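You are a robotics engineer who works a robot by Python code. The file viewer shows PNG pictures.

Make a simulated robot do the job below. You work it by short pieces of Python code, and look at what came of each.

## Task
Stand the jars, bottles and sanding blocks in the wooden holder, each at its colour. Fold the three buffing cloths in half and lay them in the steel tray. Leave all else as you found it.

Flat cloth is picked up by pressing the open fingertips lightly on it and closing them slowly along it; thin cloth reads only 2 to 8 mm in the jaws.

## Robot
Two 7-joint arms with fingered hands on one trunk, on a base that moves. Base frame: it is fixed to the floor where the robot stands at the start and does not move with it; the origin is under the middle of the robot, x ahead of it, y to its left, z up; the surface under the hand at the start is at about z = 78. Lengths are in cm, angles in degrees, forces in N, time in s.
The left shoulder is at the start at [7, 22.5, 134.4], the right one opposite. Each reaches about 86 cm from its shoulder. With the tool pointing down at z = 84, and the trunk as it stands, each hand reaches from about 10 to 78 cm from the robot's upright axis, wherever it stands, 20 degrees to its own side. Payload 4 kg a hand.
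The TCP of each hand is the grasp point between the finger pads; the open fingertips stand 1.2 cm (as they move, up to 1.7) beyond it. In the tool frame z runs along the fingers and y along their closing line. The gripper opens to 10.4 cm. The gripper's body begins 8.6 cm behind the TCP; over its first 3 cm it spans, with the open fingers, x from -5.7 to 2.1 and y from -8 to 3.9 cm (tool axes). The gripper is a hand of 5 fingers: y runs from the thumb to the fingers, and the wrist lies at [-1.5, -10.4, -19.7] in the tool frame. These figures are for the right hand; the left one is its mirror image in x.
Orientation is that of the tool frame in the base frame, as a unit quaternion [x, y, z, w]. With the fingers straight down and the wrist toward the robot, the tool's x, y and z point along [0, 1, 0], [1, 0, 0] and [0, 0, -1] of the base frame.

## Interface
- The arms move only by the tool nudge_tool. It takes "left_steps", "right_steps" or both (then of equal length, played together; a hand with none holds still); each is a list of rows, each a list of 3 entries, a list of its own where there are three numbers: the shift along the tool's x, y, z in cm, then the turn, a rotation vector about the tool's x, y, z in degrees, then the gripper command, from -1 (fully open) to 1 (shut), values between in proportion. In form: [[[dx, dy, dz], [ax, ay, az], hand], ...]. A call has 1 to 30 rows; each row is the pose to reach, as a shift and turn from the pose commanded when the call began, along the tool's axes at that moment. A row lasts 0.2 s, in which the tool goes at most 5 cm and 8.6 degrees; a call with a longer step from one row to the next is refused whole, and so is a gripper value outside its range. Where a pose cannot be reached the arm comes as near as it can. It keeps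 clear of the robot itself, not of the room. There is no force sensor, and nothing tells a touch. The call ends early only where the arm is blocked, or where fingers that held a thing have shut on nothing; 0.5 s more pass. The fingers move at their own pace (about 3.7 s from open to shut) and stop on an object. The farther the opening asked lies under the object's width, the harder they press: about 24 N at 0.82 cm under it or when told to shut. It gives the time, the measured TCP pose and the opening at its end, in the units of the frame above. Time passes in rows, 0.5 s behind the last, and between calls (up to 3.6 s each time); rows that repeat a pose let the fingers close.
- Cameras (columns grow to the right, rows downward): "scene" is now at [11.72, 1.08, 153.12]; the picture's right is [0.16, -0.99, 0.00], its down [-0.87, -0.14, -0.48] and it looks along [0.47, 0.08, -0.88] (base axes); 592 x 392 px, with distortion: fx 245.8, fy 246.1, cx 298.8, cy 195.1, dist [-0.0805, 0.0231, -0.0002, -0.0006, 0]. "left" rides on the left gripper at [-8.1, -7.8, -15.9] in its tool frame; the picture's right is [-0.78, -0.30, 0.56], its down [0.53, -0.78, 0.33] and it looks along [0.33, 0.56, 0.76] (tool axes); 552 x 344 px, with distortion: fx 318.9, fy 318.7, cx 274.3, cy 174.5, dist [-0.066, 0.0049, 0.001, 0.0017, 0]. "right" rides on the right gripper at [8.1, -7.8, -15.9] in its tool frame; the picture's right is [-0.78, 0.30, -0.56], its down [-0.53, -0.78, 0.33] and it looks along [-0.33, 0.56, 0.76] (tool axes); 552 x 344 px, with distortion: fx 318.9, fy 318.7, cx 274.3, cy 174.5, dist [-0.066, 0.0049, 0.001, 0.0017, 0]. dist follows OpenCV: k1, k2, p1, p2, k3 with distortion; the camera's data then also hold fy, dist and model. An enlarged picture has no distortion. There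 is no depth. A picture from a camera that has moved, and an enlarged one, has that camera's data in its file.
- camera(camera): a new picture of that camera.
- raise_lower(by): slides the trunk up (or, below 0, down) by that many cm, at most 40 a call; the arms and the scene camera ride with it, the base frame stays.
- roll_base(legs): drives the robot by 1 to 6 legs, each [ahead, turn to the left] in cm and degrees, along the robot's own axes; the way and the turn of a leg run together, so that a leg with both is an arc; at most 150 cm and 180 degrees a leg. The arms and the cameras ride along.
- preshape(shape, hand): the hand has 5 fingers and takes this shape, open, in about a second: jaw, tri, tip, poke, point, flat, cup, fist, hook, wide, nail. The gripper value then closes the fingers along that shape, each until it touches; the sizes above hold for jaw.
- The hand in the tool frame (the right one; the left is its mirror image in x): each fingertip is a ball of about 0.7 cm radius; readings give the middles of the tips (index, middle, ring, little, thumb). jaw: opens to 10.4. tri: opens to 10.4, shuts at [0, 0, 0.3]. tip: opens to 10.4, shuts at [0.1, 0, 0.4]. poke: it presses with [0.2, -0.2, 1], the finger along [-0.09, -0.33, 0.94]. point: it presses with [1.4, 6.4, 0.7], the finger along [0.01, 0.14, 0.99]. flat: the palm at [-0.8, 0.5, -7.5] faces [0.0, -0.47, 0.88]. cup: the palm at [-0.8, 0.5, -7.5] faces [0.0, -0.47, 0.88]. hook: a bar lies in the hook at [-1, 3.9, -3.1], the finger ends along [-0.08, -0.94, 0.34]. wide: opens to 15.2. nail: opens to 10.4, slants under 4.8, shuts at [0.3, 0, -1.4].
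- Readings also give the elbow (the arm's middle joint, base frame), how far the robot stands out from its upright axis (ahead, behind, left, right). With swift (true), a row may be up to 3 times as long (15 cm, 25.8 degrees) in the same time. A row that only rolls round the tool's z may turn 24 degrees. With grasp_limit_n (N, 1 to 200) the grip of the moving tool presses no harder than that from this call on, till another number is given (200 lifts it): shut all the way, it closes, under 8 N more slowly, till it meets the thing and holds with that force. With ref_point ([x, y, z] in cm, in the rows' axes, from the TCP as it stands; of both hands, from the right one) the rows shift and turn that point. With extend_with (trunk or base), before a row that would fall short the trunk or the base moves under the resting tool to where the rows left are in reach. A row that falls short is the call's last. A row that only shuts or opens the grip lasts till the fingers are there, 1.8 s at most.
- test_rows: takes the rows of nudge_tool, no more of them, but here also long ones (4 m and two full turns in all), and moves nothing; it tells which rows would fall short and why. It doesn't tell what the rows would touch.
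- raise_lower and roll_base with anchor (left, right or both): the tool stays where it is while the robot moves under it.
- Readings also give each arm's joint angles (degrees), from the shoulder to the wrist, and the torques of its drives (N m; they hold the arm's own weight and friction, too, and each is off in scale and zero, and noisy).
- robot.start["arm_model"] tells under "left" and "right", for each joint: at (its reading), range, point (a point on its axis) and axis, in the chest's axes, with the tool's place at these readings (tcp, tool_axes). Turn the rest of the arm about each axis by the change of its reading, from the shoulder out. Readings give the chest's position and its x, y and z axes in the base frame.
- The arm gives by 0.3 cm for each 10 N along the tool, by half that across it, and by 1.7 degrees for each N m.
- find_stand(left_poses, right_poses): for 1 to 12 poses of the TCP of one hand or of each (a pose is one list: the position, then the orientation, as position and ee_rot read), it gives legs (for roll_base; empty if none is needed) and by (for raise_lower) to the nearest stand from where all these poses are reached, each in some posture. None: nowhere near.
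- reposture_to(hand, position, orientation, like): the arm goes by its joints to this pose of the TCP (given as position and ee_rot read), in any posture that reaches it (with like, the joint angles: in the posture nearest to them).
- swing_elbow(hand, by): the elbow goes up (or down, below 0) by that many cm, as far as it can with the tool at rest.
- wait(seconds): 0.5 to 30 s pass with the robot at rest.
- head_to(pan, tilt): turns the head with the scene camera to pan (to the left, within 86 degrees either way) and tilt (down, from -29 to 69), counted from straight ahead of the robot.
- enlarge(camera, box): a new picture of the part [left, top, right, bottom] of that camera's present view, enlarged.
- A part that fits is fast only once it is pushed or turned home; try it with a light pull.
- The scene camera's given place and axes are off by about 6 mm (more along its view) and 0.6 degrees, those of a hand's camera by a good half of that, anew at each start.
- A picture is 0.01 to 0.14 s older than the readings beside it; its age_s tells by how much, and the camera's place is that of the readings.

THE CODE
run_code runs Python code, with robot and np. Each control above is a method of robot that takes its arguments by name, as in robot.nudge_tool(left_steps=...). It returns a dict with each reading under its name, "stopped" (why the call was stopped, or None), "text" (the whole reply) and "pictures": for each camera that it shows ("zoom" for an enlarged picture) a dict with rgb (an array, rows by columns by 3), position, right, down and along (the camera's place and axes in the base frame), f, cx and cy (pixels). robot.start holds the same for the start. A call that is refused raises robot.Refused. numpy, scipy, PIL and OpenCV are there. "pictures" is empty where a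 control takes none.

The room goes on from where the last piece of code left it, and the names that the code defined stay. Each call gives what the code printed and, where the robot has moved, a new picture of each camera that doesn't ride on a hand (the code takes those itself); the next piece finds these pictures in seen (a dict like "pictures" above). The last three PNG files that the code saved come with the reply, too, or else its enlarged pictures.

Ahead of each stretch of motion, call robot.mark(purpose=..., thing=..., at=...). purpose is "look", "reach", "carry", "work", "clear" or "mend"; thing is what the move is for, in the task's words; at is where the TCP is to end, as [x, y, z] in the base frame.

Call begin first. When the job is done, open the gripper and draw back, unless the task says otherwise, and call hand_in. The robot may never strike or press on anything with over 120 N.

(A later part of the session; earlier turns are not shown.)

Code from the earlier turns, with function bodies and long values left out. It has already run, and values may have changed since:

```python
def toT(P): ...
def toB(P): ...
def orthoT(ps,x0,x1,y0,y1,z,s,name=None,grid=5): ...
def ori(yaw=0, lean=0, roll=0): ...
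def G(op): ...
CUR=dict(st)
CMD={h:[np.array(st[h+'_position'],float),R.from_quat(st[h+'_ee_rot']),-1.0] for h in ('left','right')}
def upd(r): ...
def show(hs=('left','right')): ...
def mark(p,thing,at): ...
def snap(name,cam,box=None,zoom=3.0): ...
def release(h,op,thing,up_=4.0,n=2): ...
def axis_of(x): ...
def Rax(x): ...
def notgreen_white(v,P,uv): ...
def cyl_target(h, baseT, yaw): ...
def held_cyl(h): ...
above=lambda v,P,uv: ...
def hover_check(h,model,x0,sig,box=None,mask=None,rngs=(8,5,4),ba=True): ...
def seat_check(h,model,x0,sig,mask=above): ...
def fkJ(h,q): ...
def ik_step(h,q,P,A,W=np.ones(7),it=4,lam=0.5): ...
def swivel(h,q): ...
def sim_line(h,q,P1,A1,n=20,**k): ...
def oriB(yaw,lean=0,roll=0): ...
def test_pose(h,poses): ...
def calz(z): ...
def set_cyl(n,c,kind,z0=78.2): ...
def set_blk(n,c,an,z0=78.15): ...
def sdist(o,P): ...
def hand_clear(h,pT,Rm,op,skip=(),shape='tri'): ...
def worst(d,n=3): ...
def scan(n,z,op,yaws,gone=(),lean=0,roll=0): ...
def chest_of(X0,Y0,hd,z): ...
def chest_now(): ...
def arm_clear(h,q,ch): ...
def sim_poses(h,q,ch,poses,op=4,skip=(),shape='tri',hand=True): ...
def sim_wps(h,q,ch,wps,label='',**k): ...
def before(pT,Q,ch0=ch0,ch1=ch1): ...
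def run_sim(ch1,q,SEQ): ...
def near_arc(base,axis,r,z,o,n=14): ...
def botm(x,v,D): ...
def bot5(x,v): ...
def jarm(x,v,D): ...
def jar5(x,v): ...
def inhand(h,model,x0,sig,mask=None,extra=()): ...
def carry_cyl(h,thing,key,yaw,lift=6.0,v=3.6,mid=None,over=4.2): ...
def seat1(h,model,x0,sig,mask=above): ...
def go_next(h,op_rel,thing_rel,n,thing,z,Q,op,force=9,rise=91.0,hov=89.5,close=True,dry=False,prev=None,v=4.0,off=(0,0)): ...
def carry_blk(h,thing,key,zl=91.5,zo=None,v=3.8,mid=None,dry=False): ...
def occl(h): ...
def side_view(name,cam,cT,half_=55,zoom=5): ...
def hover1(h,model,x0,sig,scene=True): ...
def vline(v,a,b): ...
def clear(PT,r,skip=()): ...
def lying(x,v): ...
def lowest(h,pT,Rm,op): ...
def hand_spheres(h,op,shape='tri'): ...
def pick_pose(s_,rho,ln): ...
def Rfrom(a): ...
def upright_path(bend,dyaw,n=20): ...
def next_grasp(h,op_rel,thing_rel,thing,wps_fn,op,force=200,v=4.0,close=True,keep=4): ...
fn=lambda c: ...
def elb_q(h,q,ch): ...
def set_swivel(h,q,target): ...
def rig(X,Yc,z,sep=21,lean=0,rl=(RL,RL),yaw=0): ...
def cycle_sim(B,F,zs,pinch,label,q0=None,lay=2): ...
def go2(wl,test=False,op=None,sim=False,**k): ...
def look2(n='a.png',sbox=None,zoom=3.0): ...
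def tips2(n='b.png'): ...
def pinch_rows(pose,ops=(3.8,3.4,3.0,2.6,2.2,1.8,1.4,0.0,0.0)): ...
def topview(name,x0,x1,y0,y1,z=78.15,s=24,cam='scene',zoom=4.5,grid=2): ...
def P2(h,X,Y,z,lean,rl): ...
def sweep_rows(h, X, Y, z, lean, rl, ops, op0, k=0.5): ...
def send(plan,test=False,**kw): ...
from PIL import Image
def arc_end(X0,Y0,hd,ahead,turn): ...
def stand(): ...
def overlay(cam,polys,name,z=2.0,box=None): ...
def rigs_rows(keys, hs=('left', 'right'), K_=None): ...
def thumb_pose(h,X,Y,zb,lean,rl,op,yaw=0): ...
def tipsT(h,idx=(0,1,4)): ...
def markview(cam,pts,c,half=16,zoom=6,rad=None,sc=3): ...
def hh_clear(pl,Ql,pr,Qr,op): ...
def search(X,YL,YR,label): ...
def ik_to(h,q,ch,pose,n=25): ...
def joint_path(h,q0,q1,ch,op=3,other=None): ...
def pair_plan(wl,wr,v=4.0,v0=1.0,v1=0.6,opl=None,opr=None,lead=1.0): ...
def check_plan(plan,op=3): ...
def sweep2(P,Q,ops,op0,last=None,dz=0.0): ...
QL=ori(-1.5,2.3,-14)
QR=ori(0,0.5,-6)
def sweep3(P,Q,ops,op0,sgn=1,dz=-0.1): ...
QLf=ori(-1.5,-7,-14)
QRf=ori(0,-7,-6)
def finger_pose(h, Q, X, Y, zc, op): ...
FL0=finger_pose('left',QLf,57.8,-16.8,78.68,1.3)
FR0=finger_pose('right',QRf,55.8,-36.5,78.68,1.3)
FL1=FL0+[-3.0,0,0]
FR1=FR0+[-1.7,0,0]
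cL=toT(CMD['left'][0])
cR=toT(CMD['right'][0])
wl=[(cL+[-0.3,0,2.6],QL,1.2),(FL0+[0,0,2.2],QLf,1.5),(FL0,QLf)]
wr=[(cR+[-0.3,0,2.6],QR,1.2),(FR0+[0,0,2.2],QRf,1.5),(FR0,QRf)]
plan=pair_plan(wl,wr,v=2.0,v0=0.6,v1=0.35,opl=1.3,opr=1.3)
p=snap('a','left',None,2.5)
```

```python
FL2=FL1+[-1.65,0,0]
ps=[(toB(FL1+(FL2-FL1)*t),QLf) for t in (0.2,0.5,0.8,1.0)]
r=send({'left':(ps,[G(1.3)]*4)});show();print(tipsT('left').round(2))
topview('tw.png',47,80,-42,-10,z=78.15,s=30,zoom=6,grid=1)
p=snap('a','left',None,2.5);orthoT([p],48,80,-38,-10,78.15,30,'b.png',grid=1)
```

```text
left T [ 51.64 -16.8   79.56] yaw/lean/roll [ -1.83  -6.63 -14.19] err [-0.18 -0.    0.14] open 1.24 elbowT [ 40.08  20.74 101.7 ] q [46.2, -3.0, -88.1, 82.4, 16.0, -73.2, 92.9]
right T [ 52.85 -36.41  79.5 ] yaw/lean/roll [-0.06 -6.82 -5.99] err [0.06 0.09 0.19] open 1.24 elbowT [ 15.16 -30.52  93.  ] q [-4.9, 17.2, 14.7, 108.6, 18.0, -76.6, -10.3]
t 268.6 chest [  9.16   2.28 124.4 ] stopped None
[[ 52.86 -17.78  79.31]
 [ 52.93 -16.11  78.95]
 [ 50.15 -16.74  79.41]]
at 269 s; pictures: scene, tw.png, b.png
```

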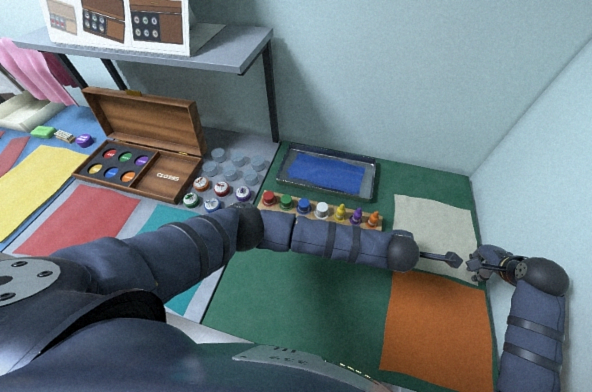

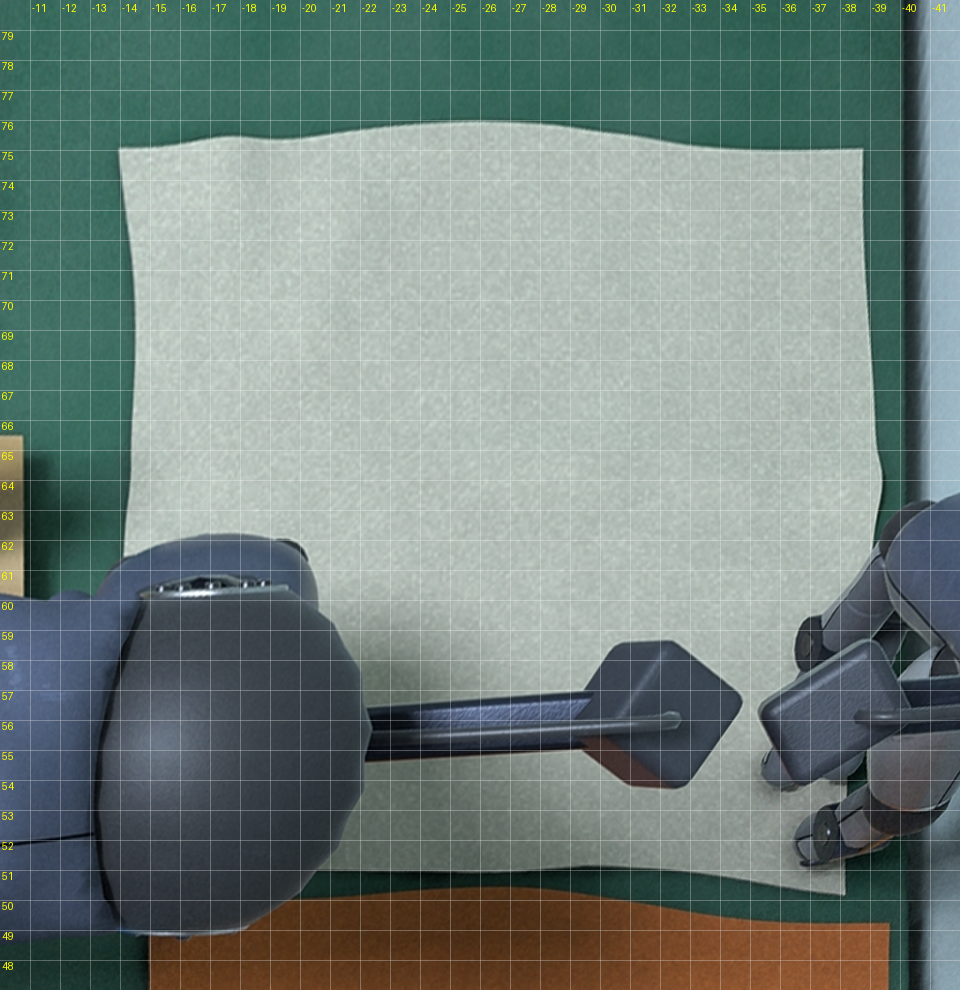

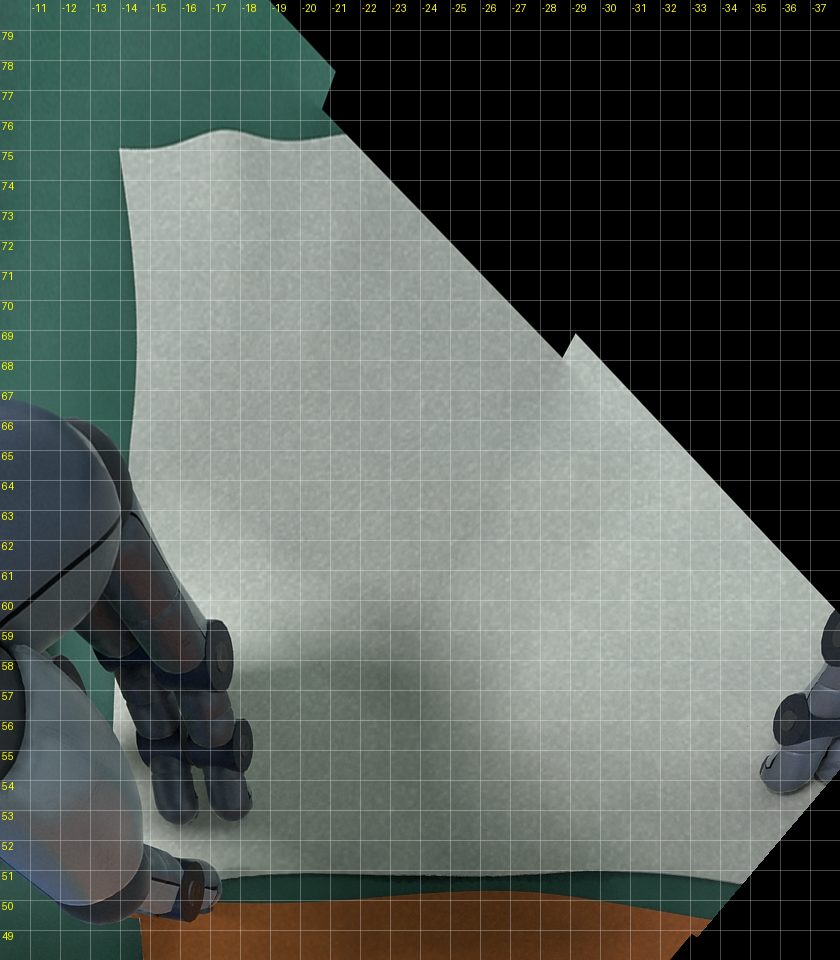

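```python
QL=ori(-1.0,1.5,-13.5);QR=ori(0,-0.3,-6)
PL=np.array([62.68,-16.65,79.14]);PR=np.array([62.5,-36.45,79.07])
cL=toT(CMD['left'][0]);cR=toT(CMD['right'][0])
wl=[(cL+[0,0,2.0],QLf,1.2),(PL+[0,0,2.4],QL,1.2),(PL+[0,0,0.8],QL)];wr=[(cR+[0,0,2.0],QRf,1.2),(PR+[0,0,2.4],QR,1.2),(PR+[0,0,0.8],QR)]
plan=pair_plan(wl,wr,v=2.5,v0=0.8,v1=0.7,opl=2.9,opr=2.9)
for h,P,Q in (('left',PL,QL),('right',PR,QR)):
    p,g=plan[h];p=p+[(toB(P+[0,0,0.35]),Q),(toB(P),Q)];plan[h]=(p,[G(1.3)]+[G(2.9)]*(len(p)-1))
r=check_plan(plan,op=2.9)
print(worst(hand_clear('left',PL+[-2,0,0],QL,0.5),2),hh_clear(PL,QL,PR,QR,3))
mark('reach','white buffing cloth',PL)
if 'every row is in reach' in r['text']:
    r=send(plan,grasp_limit_n=10);show();print(tipsT('left').round(2),tipsT('right').round(2))
    topview('tw.png',47,80,-42,-10,z=78.15,s=30,zoom=6,grid=1)
```

```text
left elbow [ 42.  18. 104.] reach 56.6 err 0.0 [ 51.  -8. -86.  63.  13. -61.  90.] | arm:bot_orange 9.1 arm:blk_brown 10.3 | bot_orange 1.3 holder 2.0 blk_brown 2.9
right elbow [ 22. -30.  93.] reach 47.0 err 0.0 [  8.  17.  10.  93.  16. -67. -12.] | arm:rwall 1.9 arm:table 8.4 | rwall 1.3 bot_orange 18.1 holder 18.9
hh [ 0.4  0.3  0.2  0.2  0.1 -0.  -0.  -0.  -0.1 -0.1 -0.1 -0.1]
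12 rows: ['every row is in reach']
bot_orange 0.9 holder 2.0 -0.10712960627982593
left T [ 62.57 -16.69  79.36] yaw/lean/roll [ -1.16   1.76 -13.75] err [-0.11 -0.04  0.22] open 3.05 elbowT [ 41.67  18.31 103.9 ] q [50.9, -7.3, -86.1, 63.9, 13.1, -61.5, 90.1]
right T [ 62.58 -36.46  79.31] yaw/lean/roll [ 0.14 -0.15 -6.09] err [ 0.08 -0.01  0.24] open 2.89 elbowT [ 22.2  -30.38  93.4 ] q [8.0, 17.0, 10.1, 93.4, 16.7, -66.8, -11.7]
t 271.4 chest [  9.12   2.27 124.3 ] stopped None
[[ 64.66 -17.72  79.28]
 [ 64.63 -15.97  78.88]
 [ 60.31 -16.69  79.03]] [[ 64.59 -35.67  78.75]
 [ 64.64 -37.29  79.02]
 [ 60.32 -36.62  78.99]]
at 271 s; pictures: scene, tw.png
```

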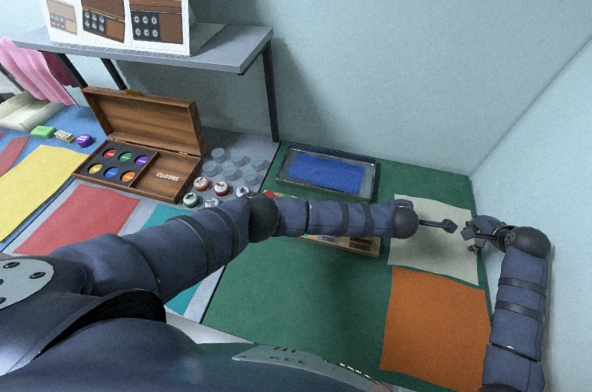

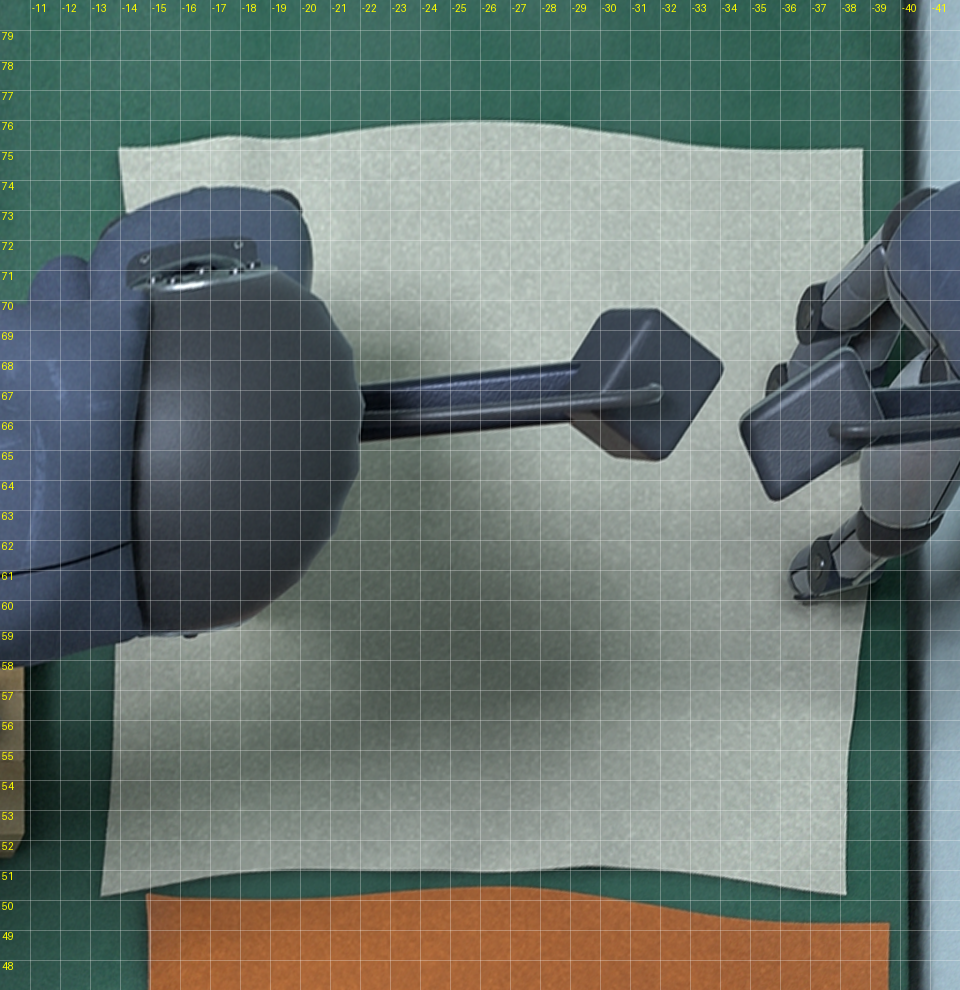

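```python
def sweep4(P,Q,dz=-0.1):
    d=toT(Q.apply([0,1,0]));d[2]=0;d/=np.linalg.norm(d)
    ops=(2.5,2.1,1.7,1.3,0,0,0,0,0);bk=(0.22,0.46,0.72,1.0,1.3,1.58,1.8,1.9,1.9)
    return [(toB(P-d*b+[0,0,dz*min(1,b/1.2)]),Q) for b in bk],[G(o) for o in ops]
mark('work','white buffing cloth',PL+[-1.9,0,0])
r=send({'left':sweep4(PL,QL,-0.08),'right':sweep4(PR,QR,-0.08)});show()
print(tipsT('left').round(2),tipsT('right').round(2),CUR['left_fingertips'],CUR['right_fingertips'])
topview('tw.png',47,80,-42,-10,z=78.15,s=30,zoom=6,grid=1);look2('l2.png')
```

```text
left T [ 60.64 -16.69  79.25] yaw/lean/roll [ -1.15   1.68 -13.67] err [-0.14 -0.06  0.19] open 1.11 elbowT [ 41.48  18.96 103.5 ] q [50.3, -6.1, -87.9, 68.3, 12.1, -64.1, 92.7]
right T [ 60.79 -36.44  79.2 ] yaw/lean/roll [ 0.14 -0.15 -6.09] err [0.19 0.   0.21] open 0.84 elbowT [ 20.36 -30.45  93.1 ] q [4.6, 17.1, 11.1, 96.9, 17.2, -67.1, -11.5]
t 273.5 chest [  9.18   2.26 124.31] stopped None
[[ 61.43 -17.56  79.27]
 [ 61.6  -15.89  78.79]
 [ 60.4  -16.8   79.39]] [[ 61.71 -35.72  78.84]
 [ 61.44 -37.3   79.09]
 [ 60.48 -36.34  79.2 ]] [[-0.84, 0.8, 0.21], [0.9, 0.94, 0.28], [2.51, -0.49, -6.5], [3.66, -0.55, -7.12], [-0.15, -0.23, -0.11]] [[0.76, 0.92, 0.28], [-0.84, 0.65, 0.2], [-2.5, -0.47, -6.6], [-3.67, -0.62, -6.91], [0.1, -0.31, -0.01]]
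at 274 s; pictures: scene, tw.png, l2.png
```

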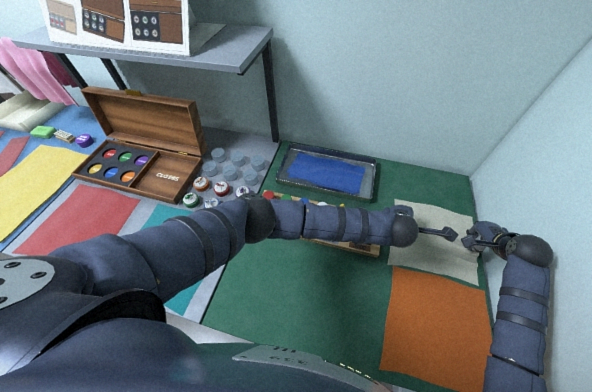

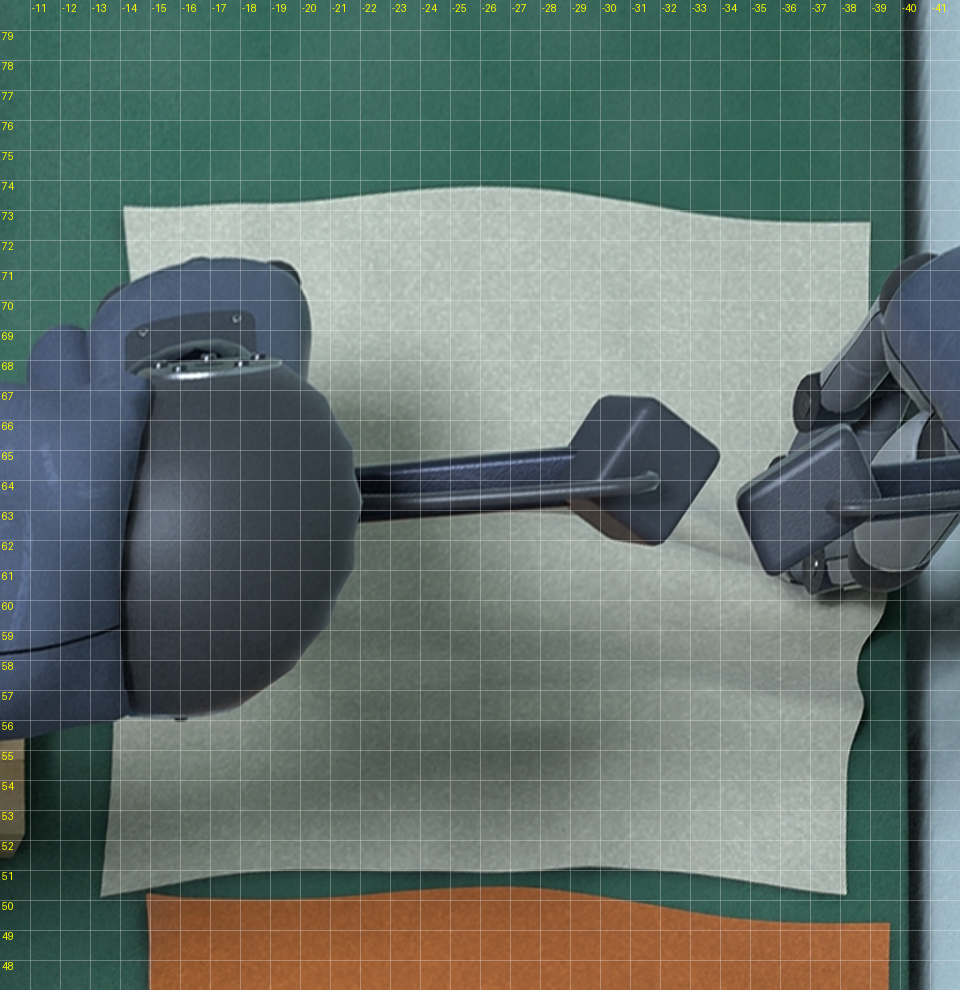

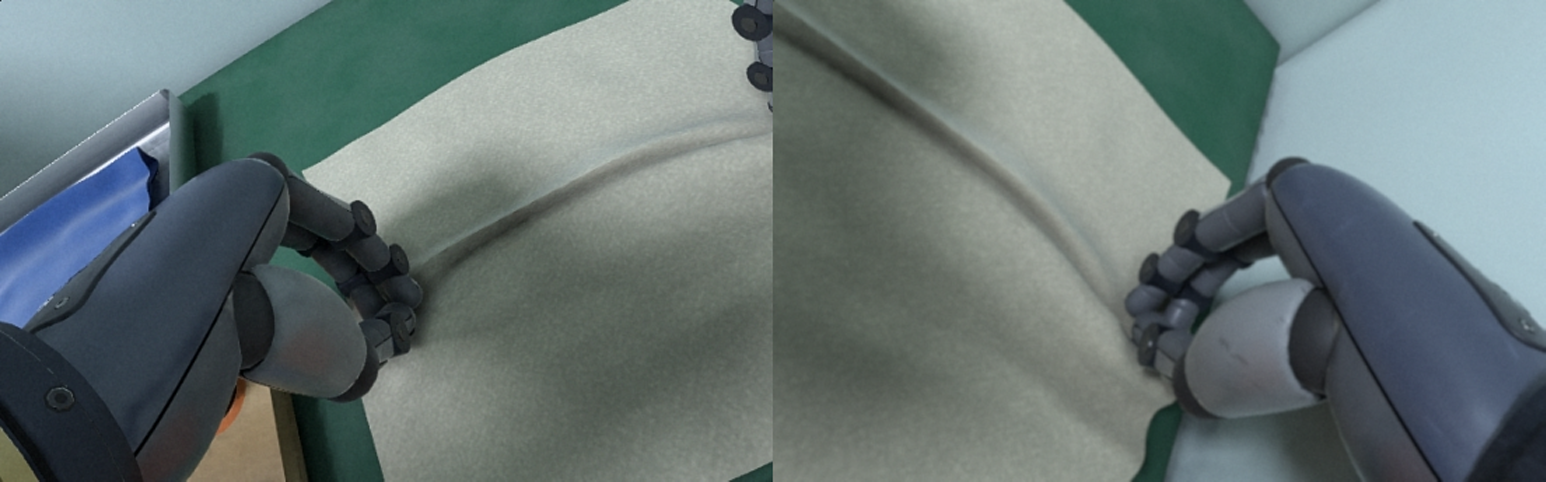

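```python
mark('mend','white buffing cloth',PL+[-0.8,0,2.2])
plan={}
for h,P,Q in (('left',PL,QL),('right',PR,QR)):
    c=toT(CMD[h][0]);tgt=P+[-0.6,0,2.4]
    ps=[(toB(c+[0,0,0.5]),Q),(toB(c+[0.1,0,1.2]),Q)]+[(toB(c+[0.1,0,1.2]+(tgt-c-[0.1,0,1.2])*t),Q) for t in (0.3,0.55,0.75,0.9,1.0)]
    plan[h]=(ps,[G(5.0)]*7)
r=send(plan);show()
topview('tw.png',47,80,-42,-10,z=78.15,s=30,zoom=6,grid=1);look2('l2.png')
```

```text
left T [ 61.93 -16.71  81.64] yaw/lean/roll [ -1.12   1.43 -13.73] err [-0.15 -0.06  0.1 ] open 5.0 elbowT [ 42.3   19.01 104.6 ] q [52.4, -5.9, -85.7, 69.3, 14.6, -65.6, 90.2]
right T [ 61.94 -36.48  81.47] yaw/lean/roll [ 0.24 -0.41 -6.15] err [ 0.04 -0.03  0.  ] open 4.94 elbowT [ 22.09 -30.46  93.5 ] q [7.7, 17.2, 11.2, 97.6, 16.8, -71.2, -11.6]
t 275.6 chest [  9.21   2.21 124.35] stopped None
at 276 s; pictures: scene, tw.png, l2.png
```

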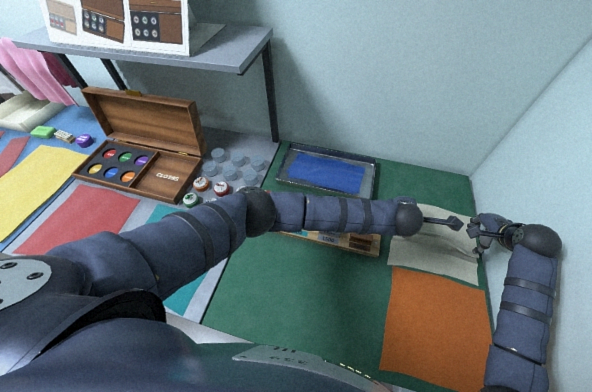

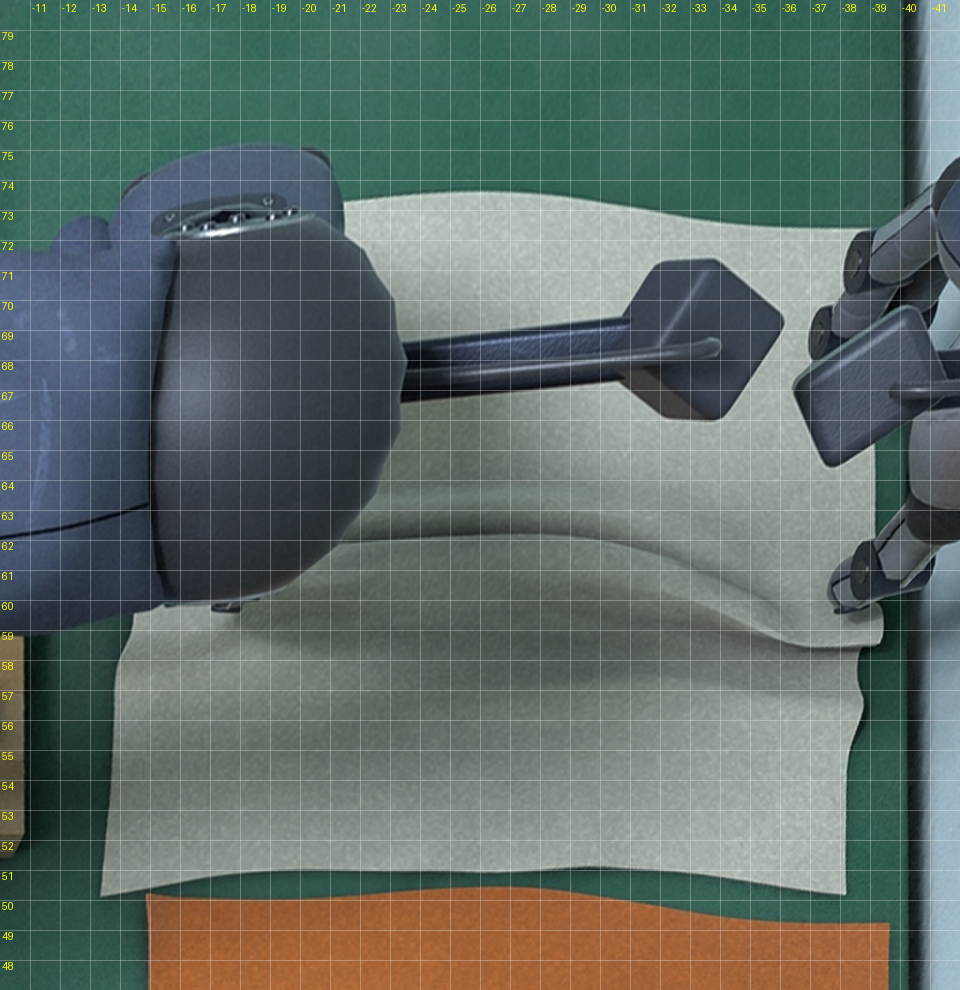

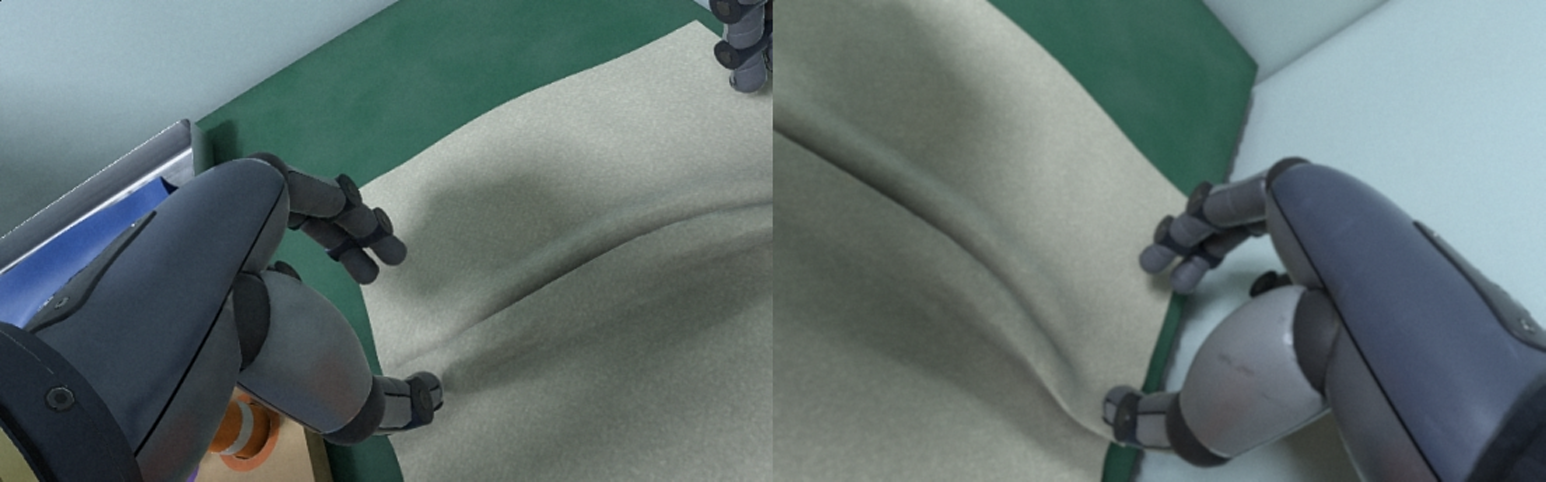

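```python
QLf=ori(-1.0,-3,-13.5);QRf=ori(0,-4.5,-6)
FL0=finger_pose('left',QLf,70.0,-16.65,78.66,4.2);FR0=finger_pose('right',QRf,69.6,-36.45,78.66,4.2)
FL1=FL0+[2.8,0,0];FR1=FR0+[3.3,0,0];print(FL0,FR0)
wl=[(FL0+[0,0,2.0],QLf,1.2),(FL0+[0,0,0.6],QLf)];wr=[(FR0+[0,0,2.0],QRf,1.2),(FR0+[0,0,0.6],QRf)]
plan=pair_plan(wl,wr,v=2.0,v0=0.8,v1=0.6,opl=4.2,opr=4.2)
for h,a,b,Q in (('left',FL0,FL1,QLf),('right',FR0,FR1,QRf)):
    p,g=plan[h];p=p+[(toB(a+[0,0,0.15]),Q),(toB(a),Q)]+[(toB(a+(b-a)*t),Q) for t in (0.04,0.16,0.36,0.58,0.78,0.93,1.0)]
    plan[h]=(p,[G(4.2)]*len(p))
r=check_plan(plan,op=4.2)
mark('mend','white buffing cloth',FL1)
if 'every row is in reach' in r['text']:
    r=send(plan,grasp_limit_n=5);show();print(tipsT('left').round(2),tipsT('right').round(2))
    topview('tw.png',47,80,-42,-10,z=78.15,s=30,zoom=6,grid=1);look2('l2.png')
```

```text
[ 67.19 -16.65  79.38] [ 66.82 -36.45  79.35]
left elbow [ 43.  13. 108.] reach 62.0 err 0.0 [ 57. -16. -81.  37.  29. -48.  72.] | arm:bot_orange 7.2 arm:bot_purple 8.9 | bot_orange 2.6 holder 3.8 tray 4.4
right elbow [ 31. -30.  96.] reach 53.7 err 0.0 [ 25.  16.   6.  73.  13. -67. -12.] | arm:rwall 1.9 arm:table 8.9 | rwall 1.4 bot_orange 17.3 bwall 17.4
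hh [-0.1 -0.1 -0.1 -0.  -0.  -0.  -0.  -0.  -0.  -0.  -0.  -0.  -0.  -0.  -0.  -0. ]
16 rows: ['every row is in reach']
left T [ 69.8  -16.71  79.58] yaw/lean/roll [ -1.07  -2.42 -13.66] err [-0.19 -0.06  0.2 ] open 4.16 elbowT [ 42.84  13.62 107.9 ] q [58.1, -15.6, -84.7, 38.3, 30.4, -47.8, 74.9]
right T [ 70.02 -36.44  79.52] yaw/lean/roll [ 0.2  -4.23 -6.05] err [-0.1   0.01  0.17] open 4.24 elbowT [ 30.83 -29.93  96.4 ] q [24.6, 16.4, 5.3, 73.8, 13.3, -67.0, -12.2]
t 279.3 chest [  9.06   2.26 124.29] stopped None
[[ 72.58 -17.78  79.27]
 [ 72.72 -15.97  78.89]
 [ 66.87 -16.7   79.44]] [[ 72.85 -35.63  78.8 ]
 [ 72.77 -37.35  79.  ]
 [ 67.09 -36.4   79.46]]
at 279 s; pictures: scene, tw.png, l2.png
```

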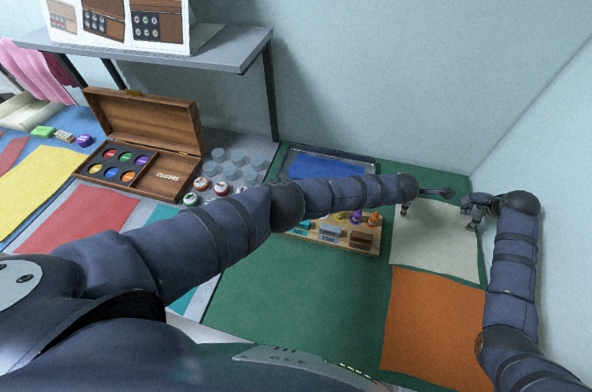

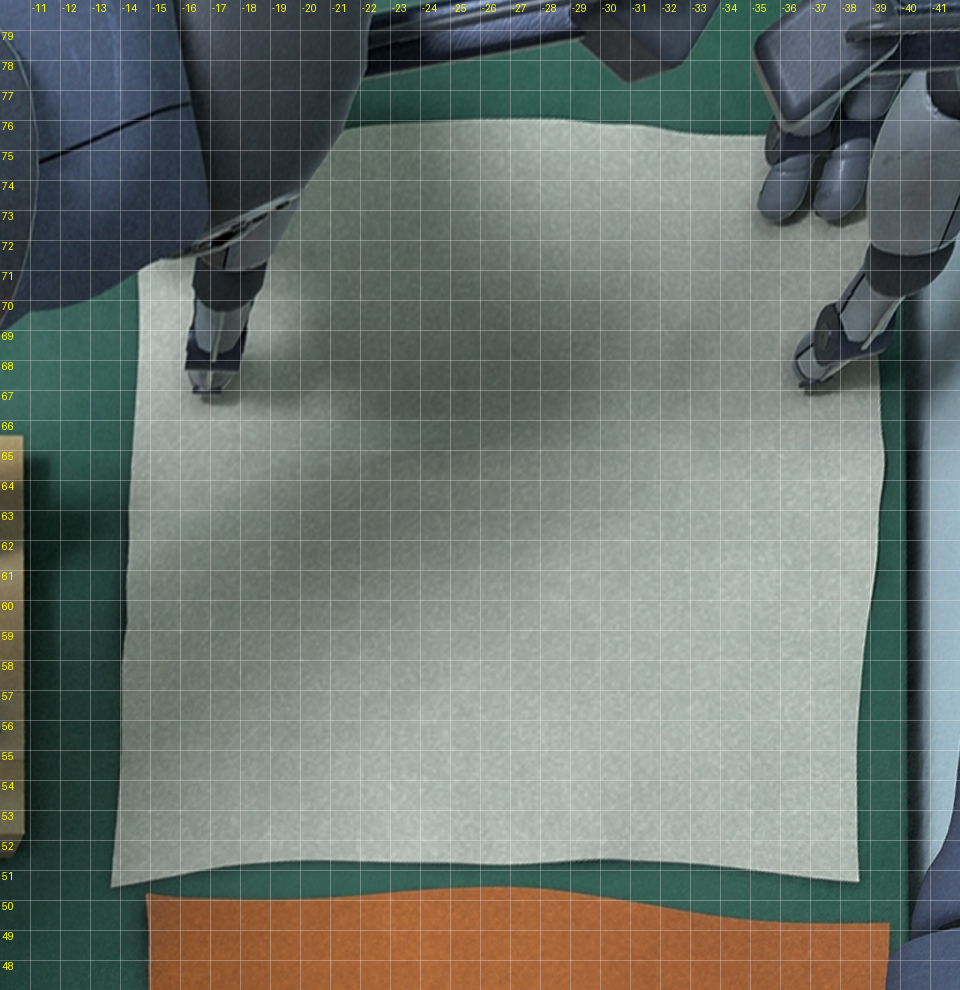

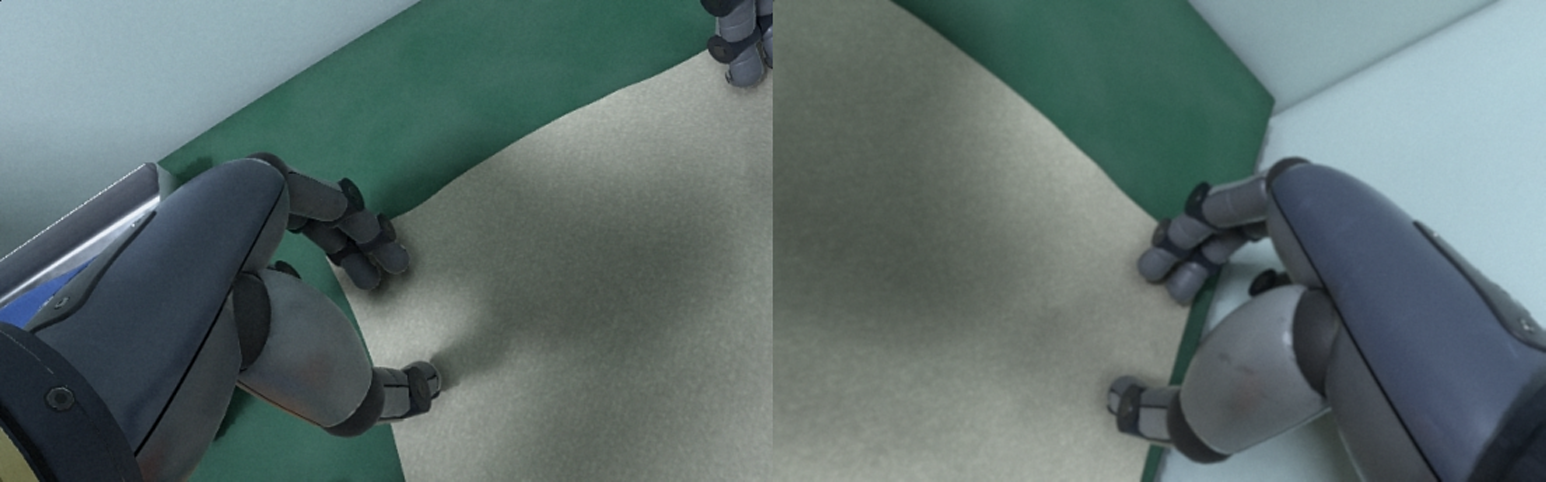

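```python
QL=ori(-1.0,1.2,-13.5);QR=ori(0,0.4,-6)
PL=np.array([63.1,-16.65,79.14]);PR=np.array([62.95,-36.45,79.07])
cL=toT(CMD['left'][0]);cR=toT(CMD['right'][0])
wl=[(cL+[0,0,1.8],QLf,1.0),(PL+[0,0,2.0],QL,1.0),(PL+[0,0,0.7],QL)];wr=[(cR+[0,0,1.8],QRf,1.0),(PR+[0,0,2.0],QR,1.0),(PR+[0,0,0.7],QR)]
plan=pair_plan(wl,wr,v=2.2,v0=0.7,v1=0.6,opl=4.2,opr=4.2)
for h,P,Q in (('left',PL,QL),('right',PR,QR)):
    p,g=plan[h];p=p+[(toB(P+[0,0,0.3]),Q),(toB(P),Q)];plan[h]=(p,[G(4.2)]*len(p))
r=check_plan(plan,op=4.2)
mark('reach','white buffing cloth',PL)
if 'every row is in reach' in r['text']:
    r=send(plan);show();print(tipsT('left').round(2),tipsT('right').round(2))
    topview('tw.png',47,80,-42,-10,z=78.15,s=24,zoom=6,grid=1)
```

```text
left elbow [ 42.  18. 105.] reach 61.8 err 0.0 [ 54.  -8. -90.  62.  17. -60.  92.] | arm:bot_orange 7.9 arm:bot_purple 9.5 | bot_orange 1.3 holder 2.0 tray 4.6
right elbow [ 22. -30.  93.] reach 53.5 err 0.0 [  8.  17.  10.  92.  16. -66. -12.] | arm:rwall 1.9 arm:table 8.7 | rwall 1.4 bwall 17.4 bot_orange 17.7
hh [-0.  -0.  -0.  -0.  -0.  -0.1 -0.  -0.  -0.  -0. ]
10 rows: ['every row is in reach']
left T [ 62.96 -16.68  79.38] yaw/lean/roll [ -1.27   1.28 -13.71] err [-0.14 -0.03  0.24] open 4.21 elbowT [ 42.46  18.27 105.  ] q [53.7, -7.3, -89.5, 63.1, 16.8, -60.1, 91.8]
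right T [ 62.99 -36.43  79.27] yaw/lean/roll [ 0.01  0.84 -6.02] err [0.04 0.02 0.2 ] open 4.24 elbowT [ 22.22 -30.28  93.3 ] q [8.1, 16.9, 10.1, 93.0, 16.7, -65.6, -11.7]
t 281.8 chest [  9.13   2.27 124.23] stopped None
[[ 65.76 -17.71  79.25]
 [ 65.77 -15.96  78.96]
 [ 60.04 -16.71  79.06]] [[ 65.77 -35.65  78.77]
 [ 65.78 -37.32  78.99]
 [ 60.07 -36.4   78.95]]
at 282 s; pictures: scene, tw.png
```

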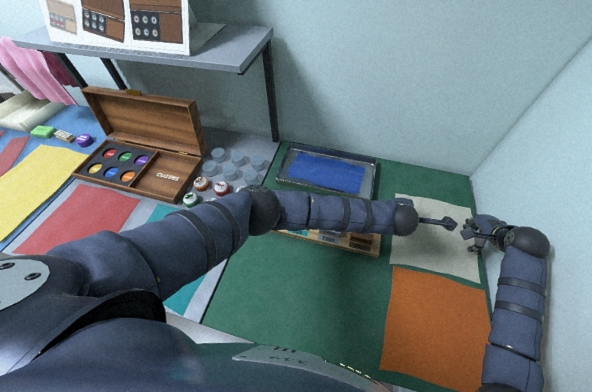

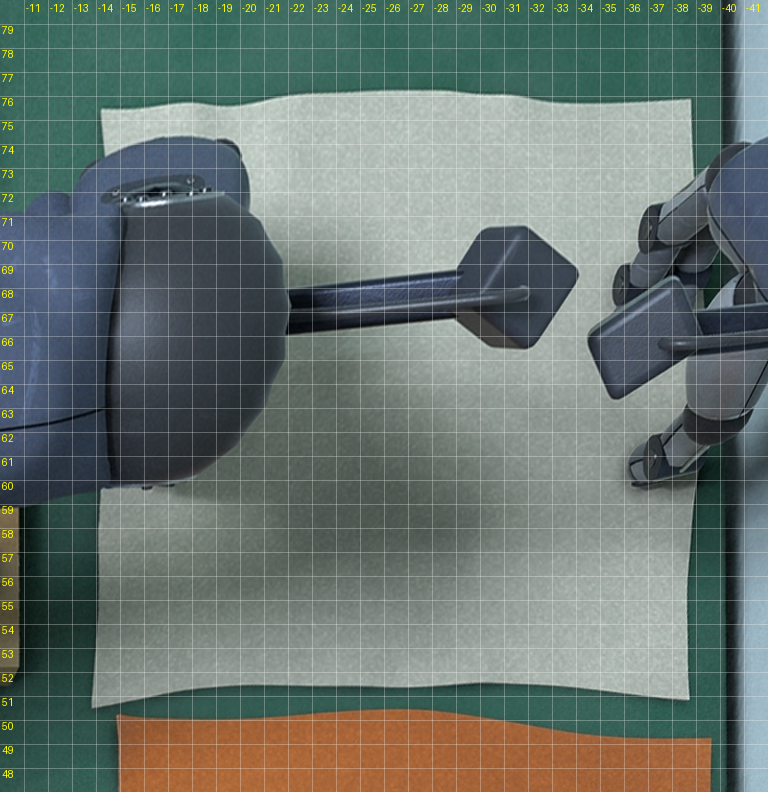

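```python
def sweep5(P,Q,ops,op0,dz=-0.06,k=0.5):
    d=toT(Q.apply([0,1,0]));d[2]=0;d/=np.linalg.norm(d)
    return [(toB(P-d*k*(op0-o)+[0,0,dz*(op0-o)/(op0-1.3)]),Q) for o in ops],[G(o) for o in ops]
ops=np.linspace(4.2,1.32,9)[1:]
mark('work','white buffing cloth',PL+[-2.1,0,0])
r=send({'left':sweep5(PL,QL,ops,4.2),'right':sweep5(PR,QR,ops,4.2)});show()
print(tipsT('left').round(2),tipsT('right').round(2),CUR['left_fingertips'],CUR['right_fingertips'])
look2('l2.png');topview('tw.png',47,80,-42,-10,z=78.15,s=30,zoom=6,grid=1)
```

```text
left T [ 61.55 -16.71  79.32] yaw/lean/roll [ -1.26   1.19 -13.79] err [-0.11 -0.08  0.24] open 2.62 elbowT [ 42.45  18.68 104.8 ] q [53.3, -6.5, -90.8, 66.3, 15.9, -61.9, 94.0]
right T [ 61.75 -36.39  79.27] yaw/lean/roll [-0.09  1.09 -5.96] err [0.24 0.07 0.26] open 2.4 elbowT [ 20.89 -30.35  93.2 ] q [5.6, 16.9, 10.8, 95.6, 17.1, -65.6, -11.6]
t 283.9 chest [  9.18   2.28 124.31] stopped None
[[ 63.48 -17.76  79.19]
 [ 63.62 -15.98  78.96]
 [ 60.07 -16.85  79.13]] [[ 63.67 -35.62  78.77]
 [ 63.37 -37.29  79.1 ]
 [ 60.38 -36.31  79.11]] [[-0.95, 1.95, 0.41], [0.84, 2.05, 0.21], [2.48, -0.43, -6.46], [3.58, -0.6, -6.87], [-0.12, -1.48, 0.19]] [[0.82, 1.91, 0.45], [-0.88, 1.62, 0.29], [-2.51, -0.58, -6.49], [-3.69, -0.68, -6.96], [0.09, -1.37, 0.13]]
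at 284 s; pictures: scene, l2.png, tw.png
```

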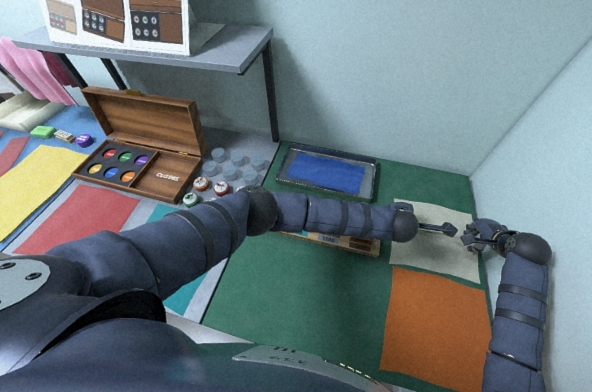

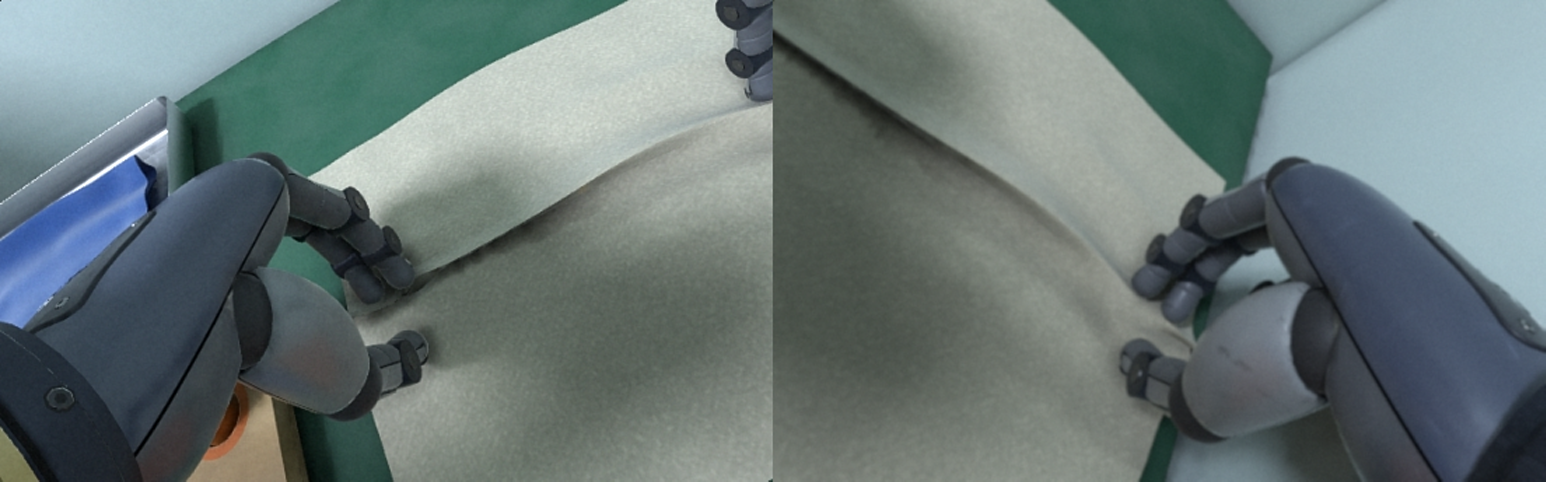

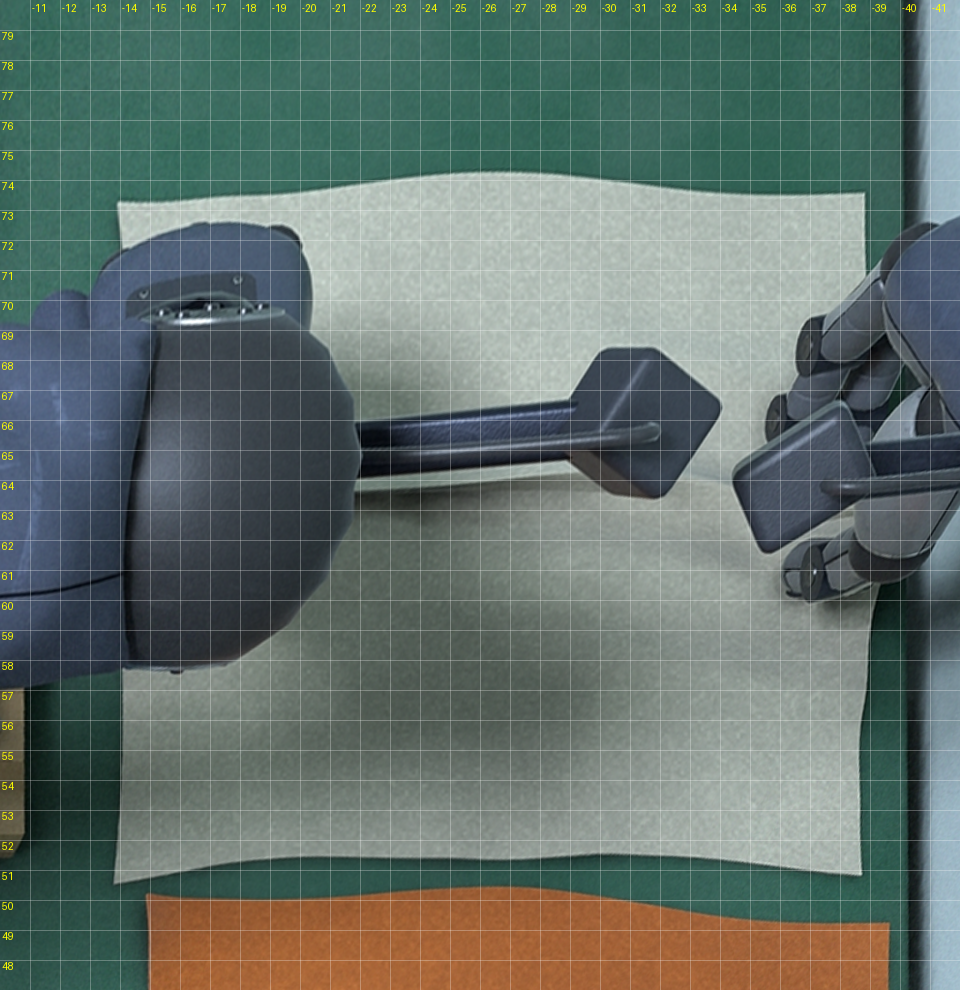

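```python
a=snap('a','left',[220,150,400,290],4)['rgb'];b=snap('b','right',[170,150,350,290],4)['rgb']
hh_=min(a.shape[0],b.shape[0]);Image.fromarray(np.hstack([a[:hh_],b[:hh_]])).save('a.png')
c=snap('c','left',[440,20,552,130],5)['rgb'];Image.fromarray(c).save('c.png')
```

```text
at 284 s; pictures: a.png, c.png
```

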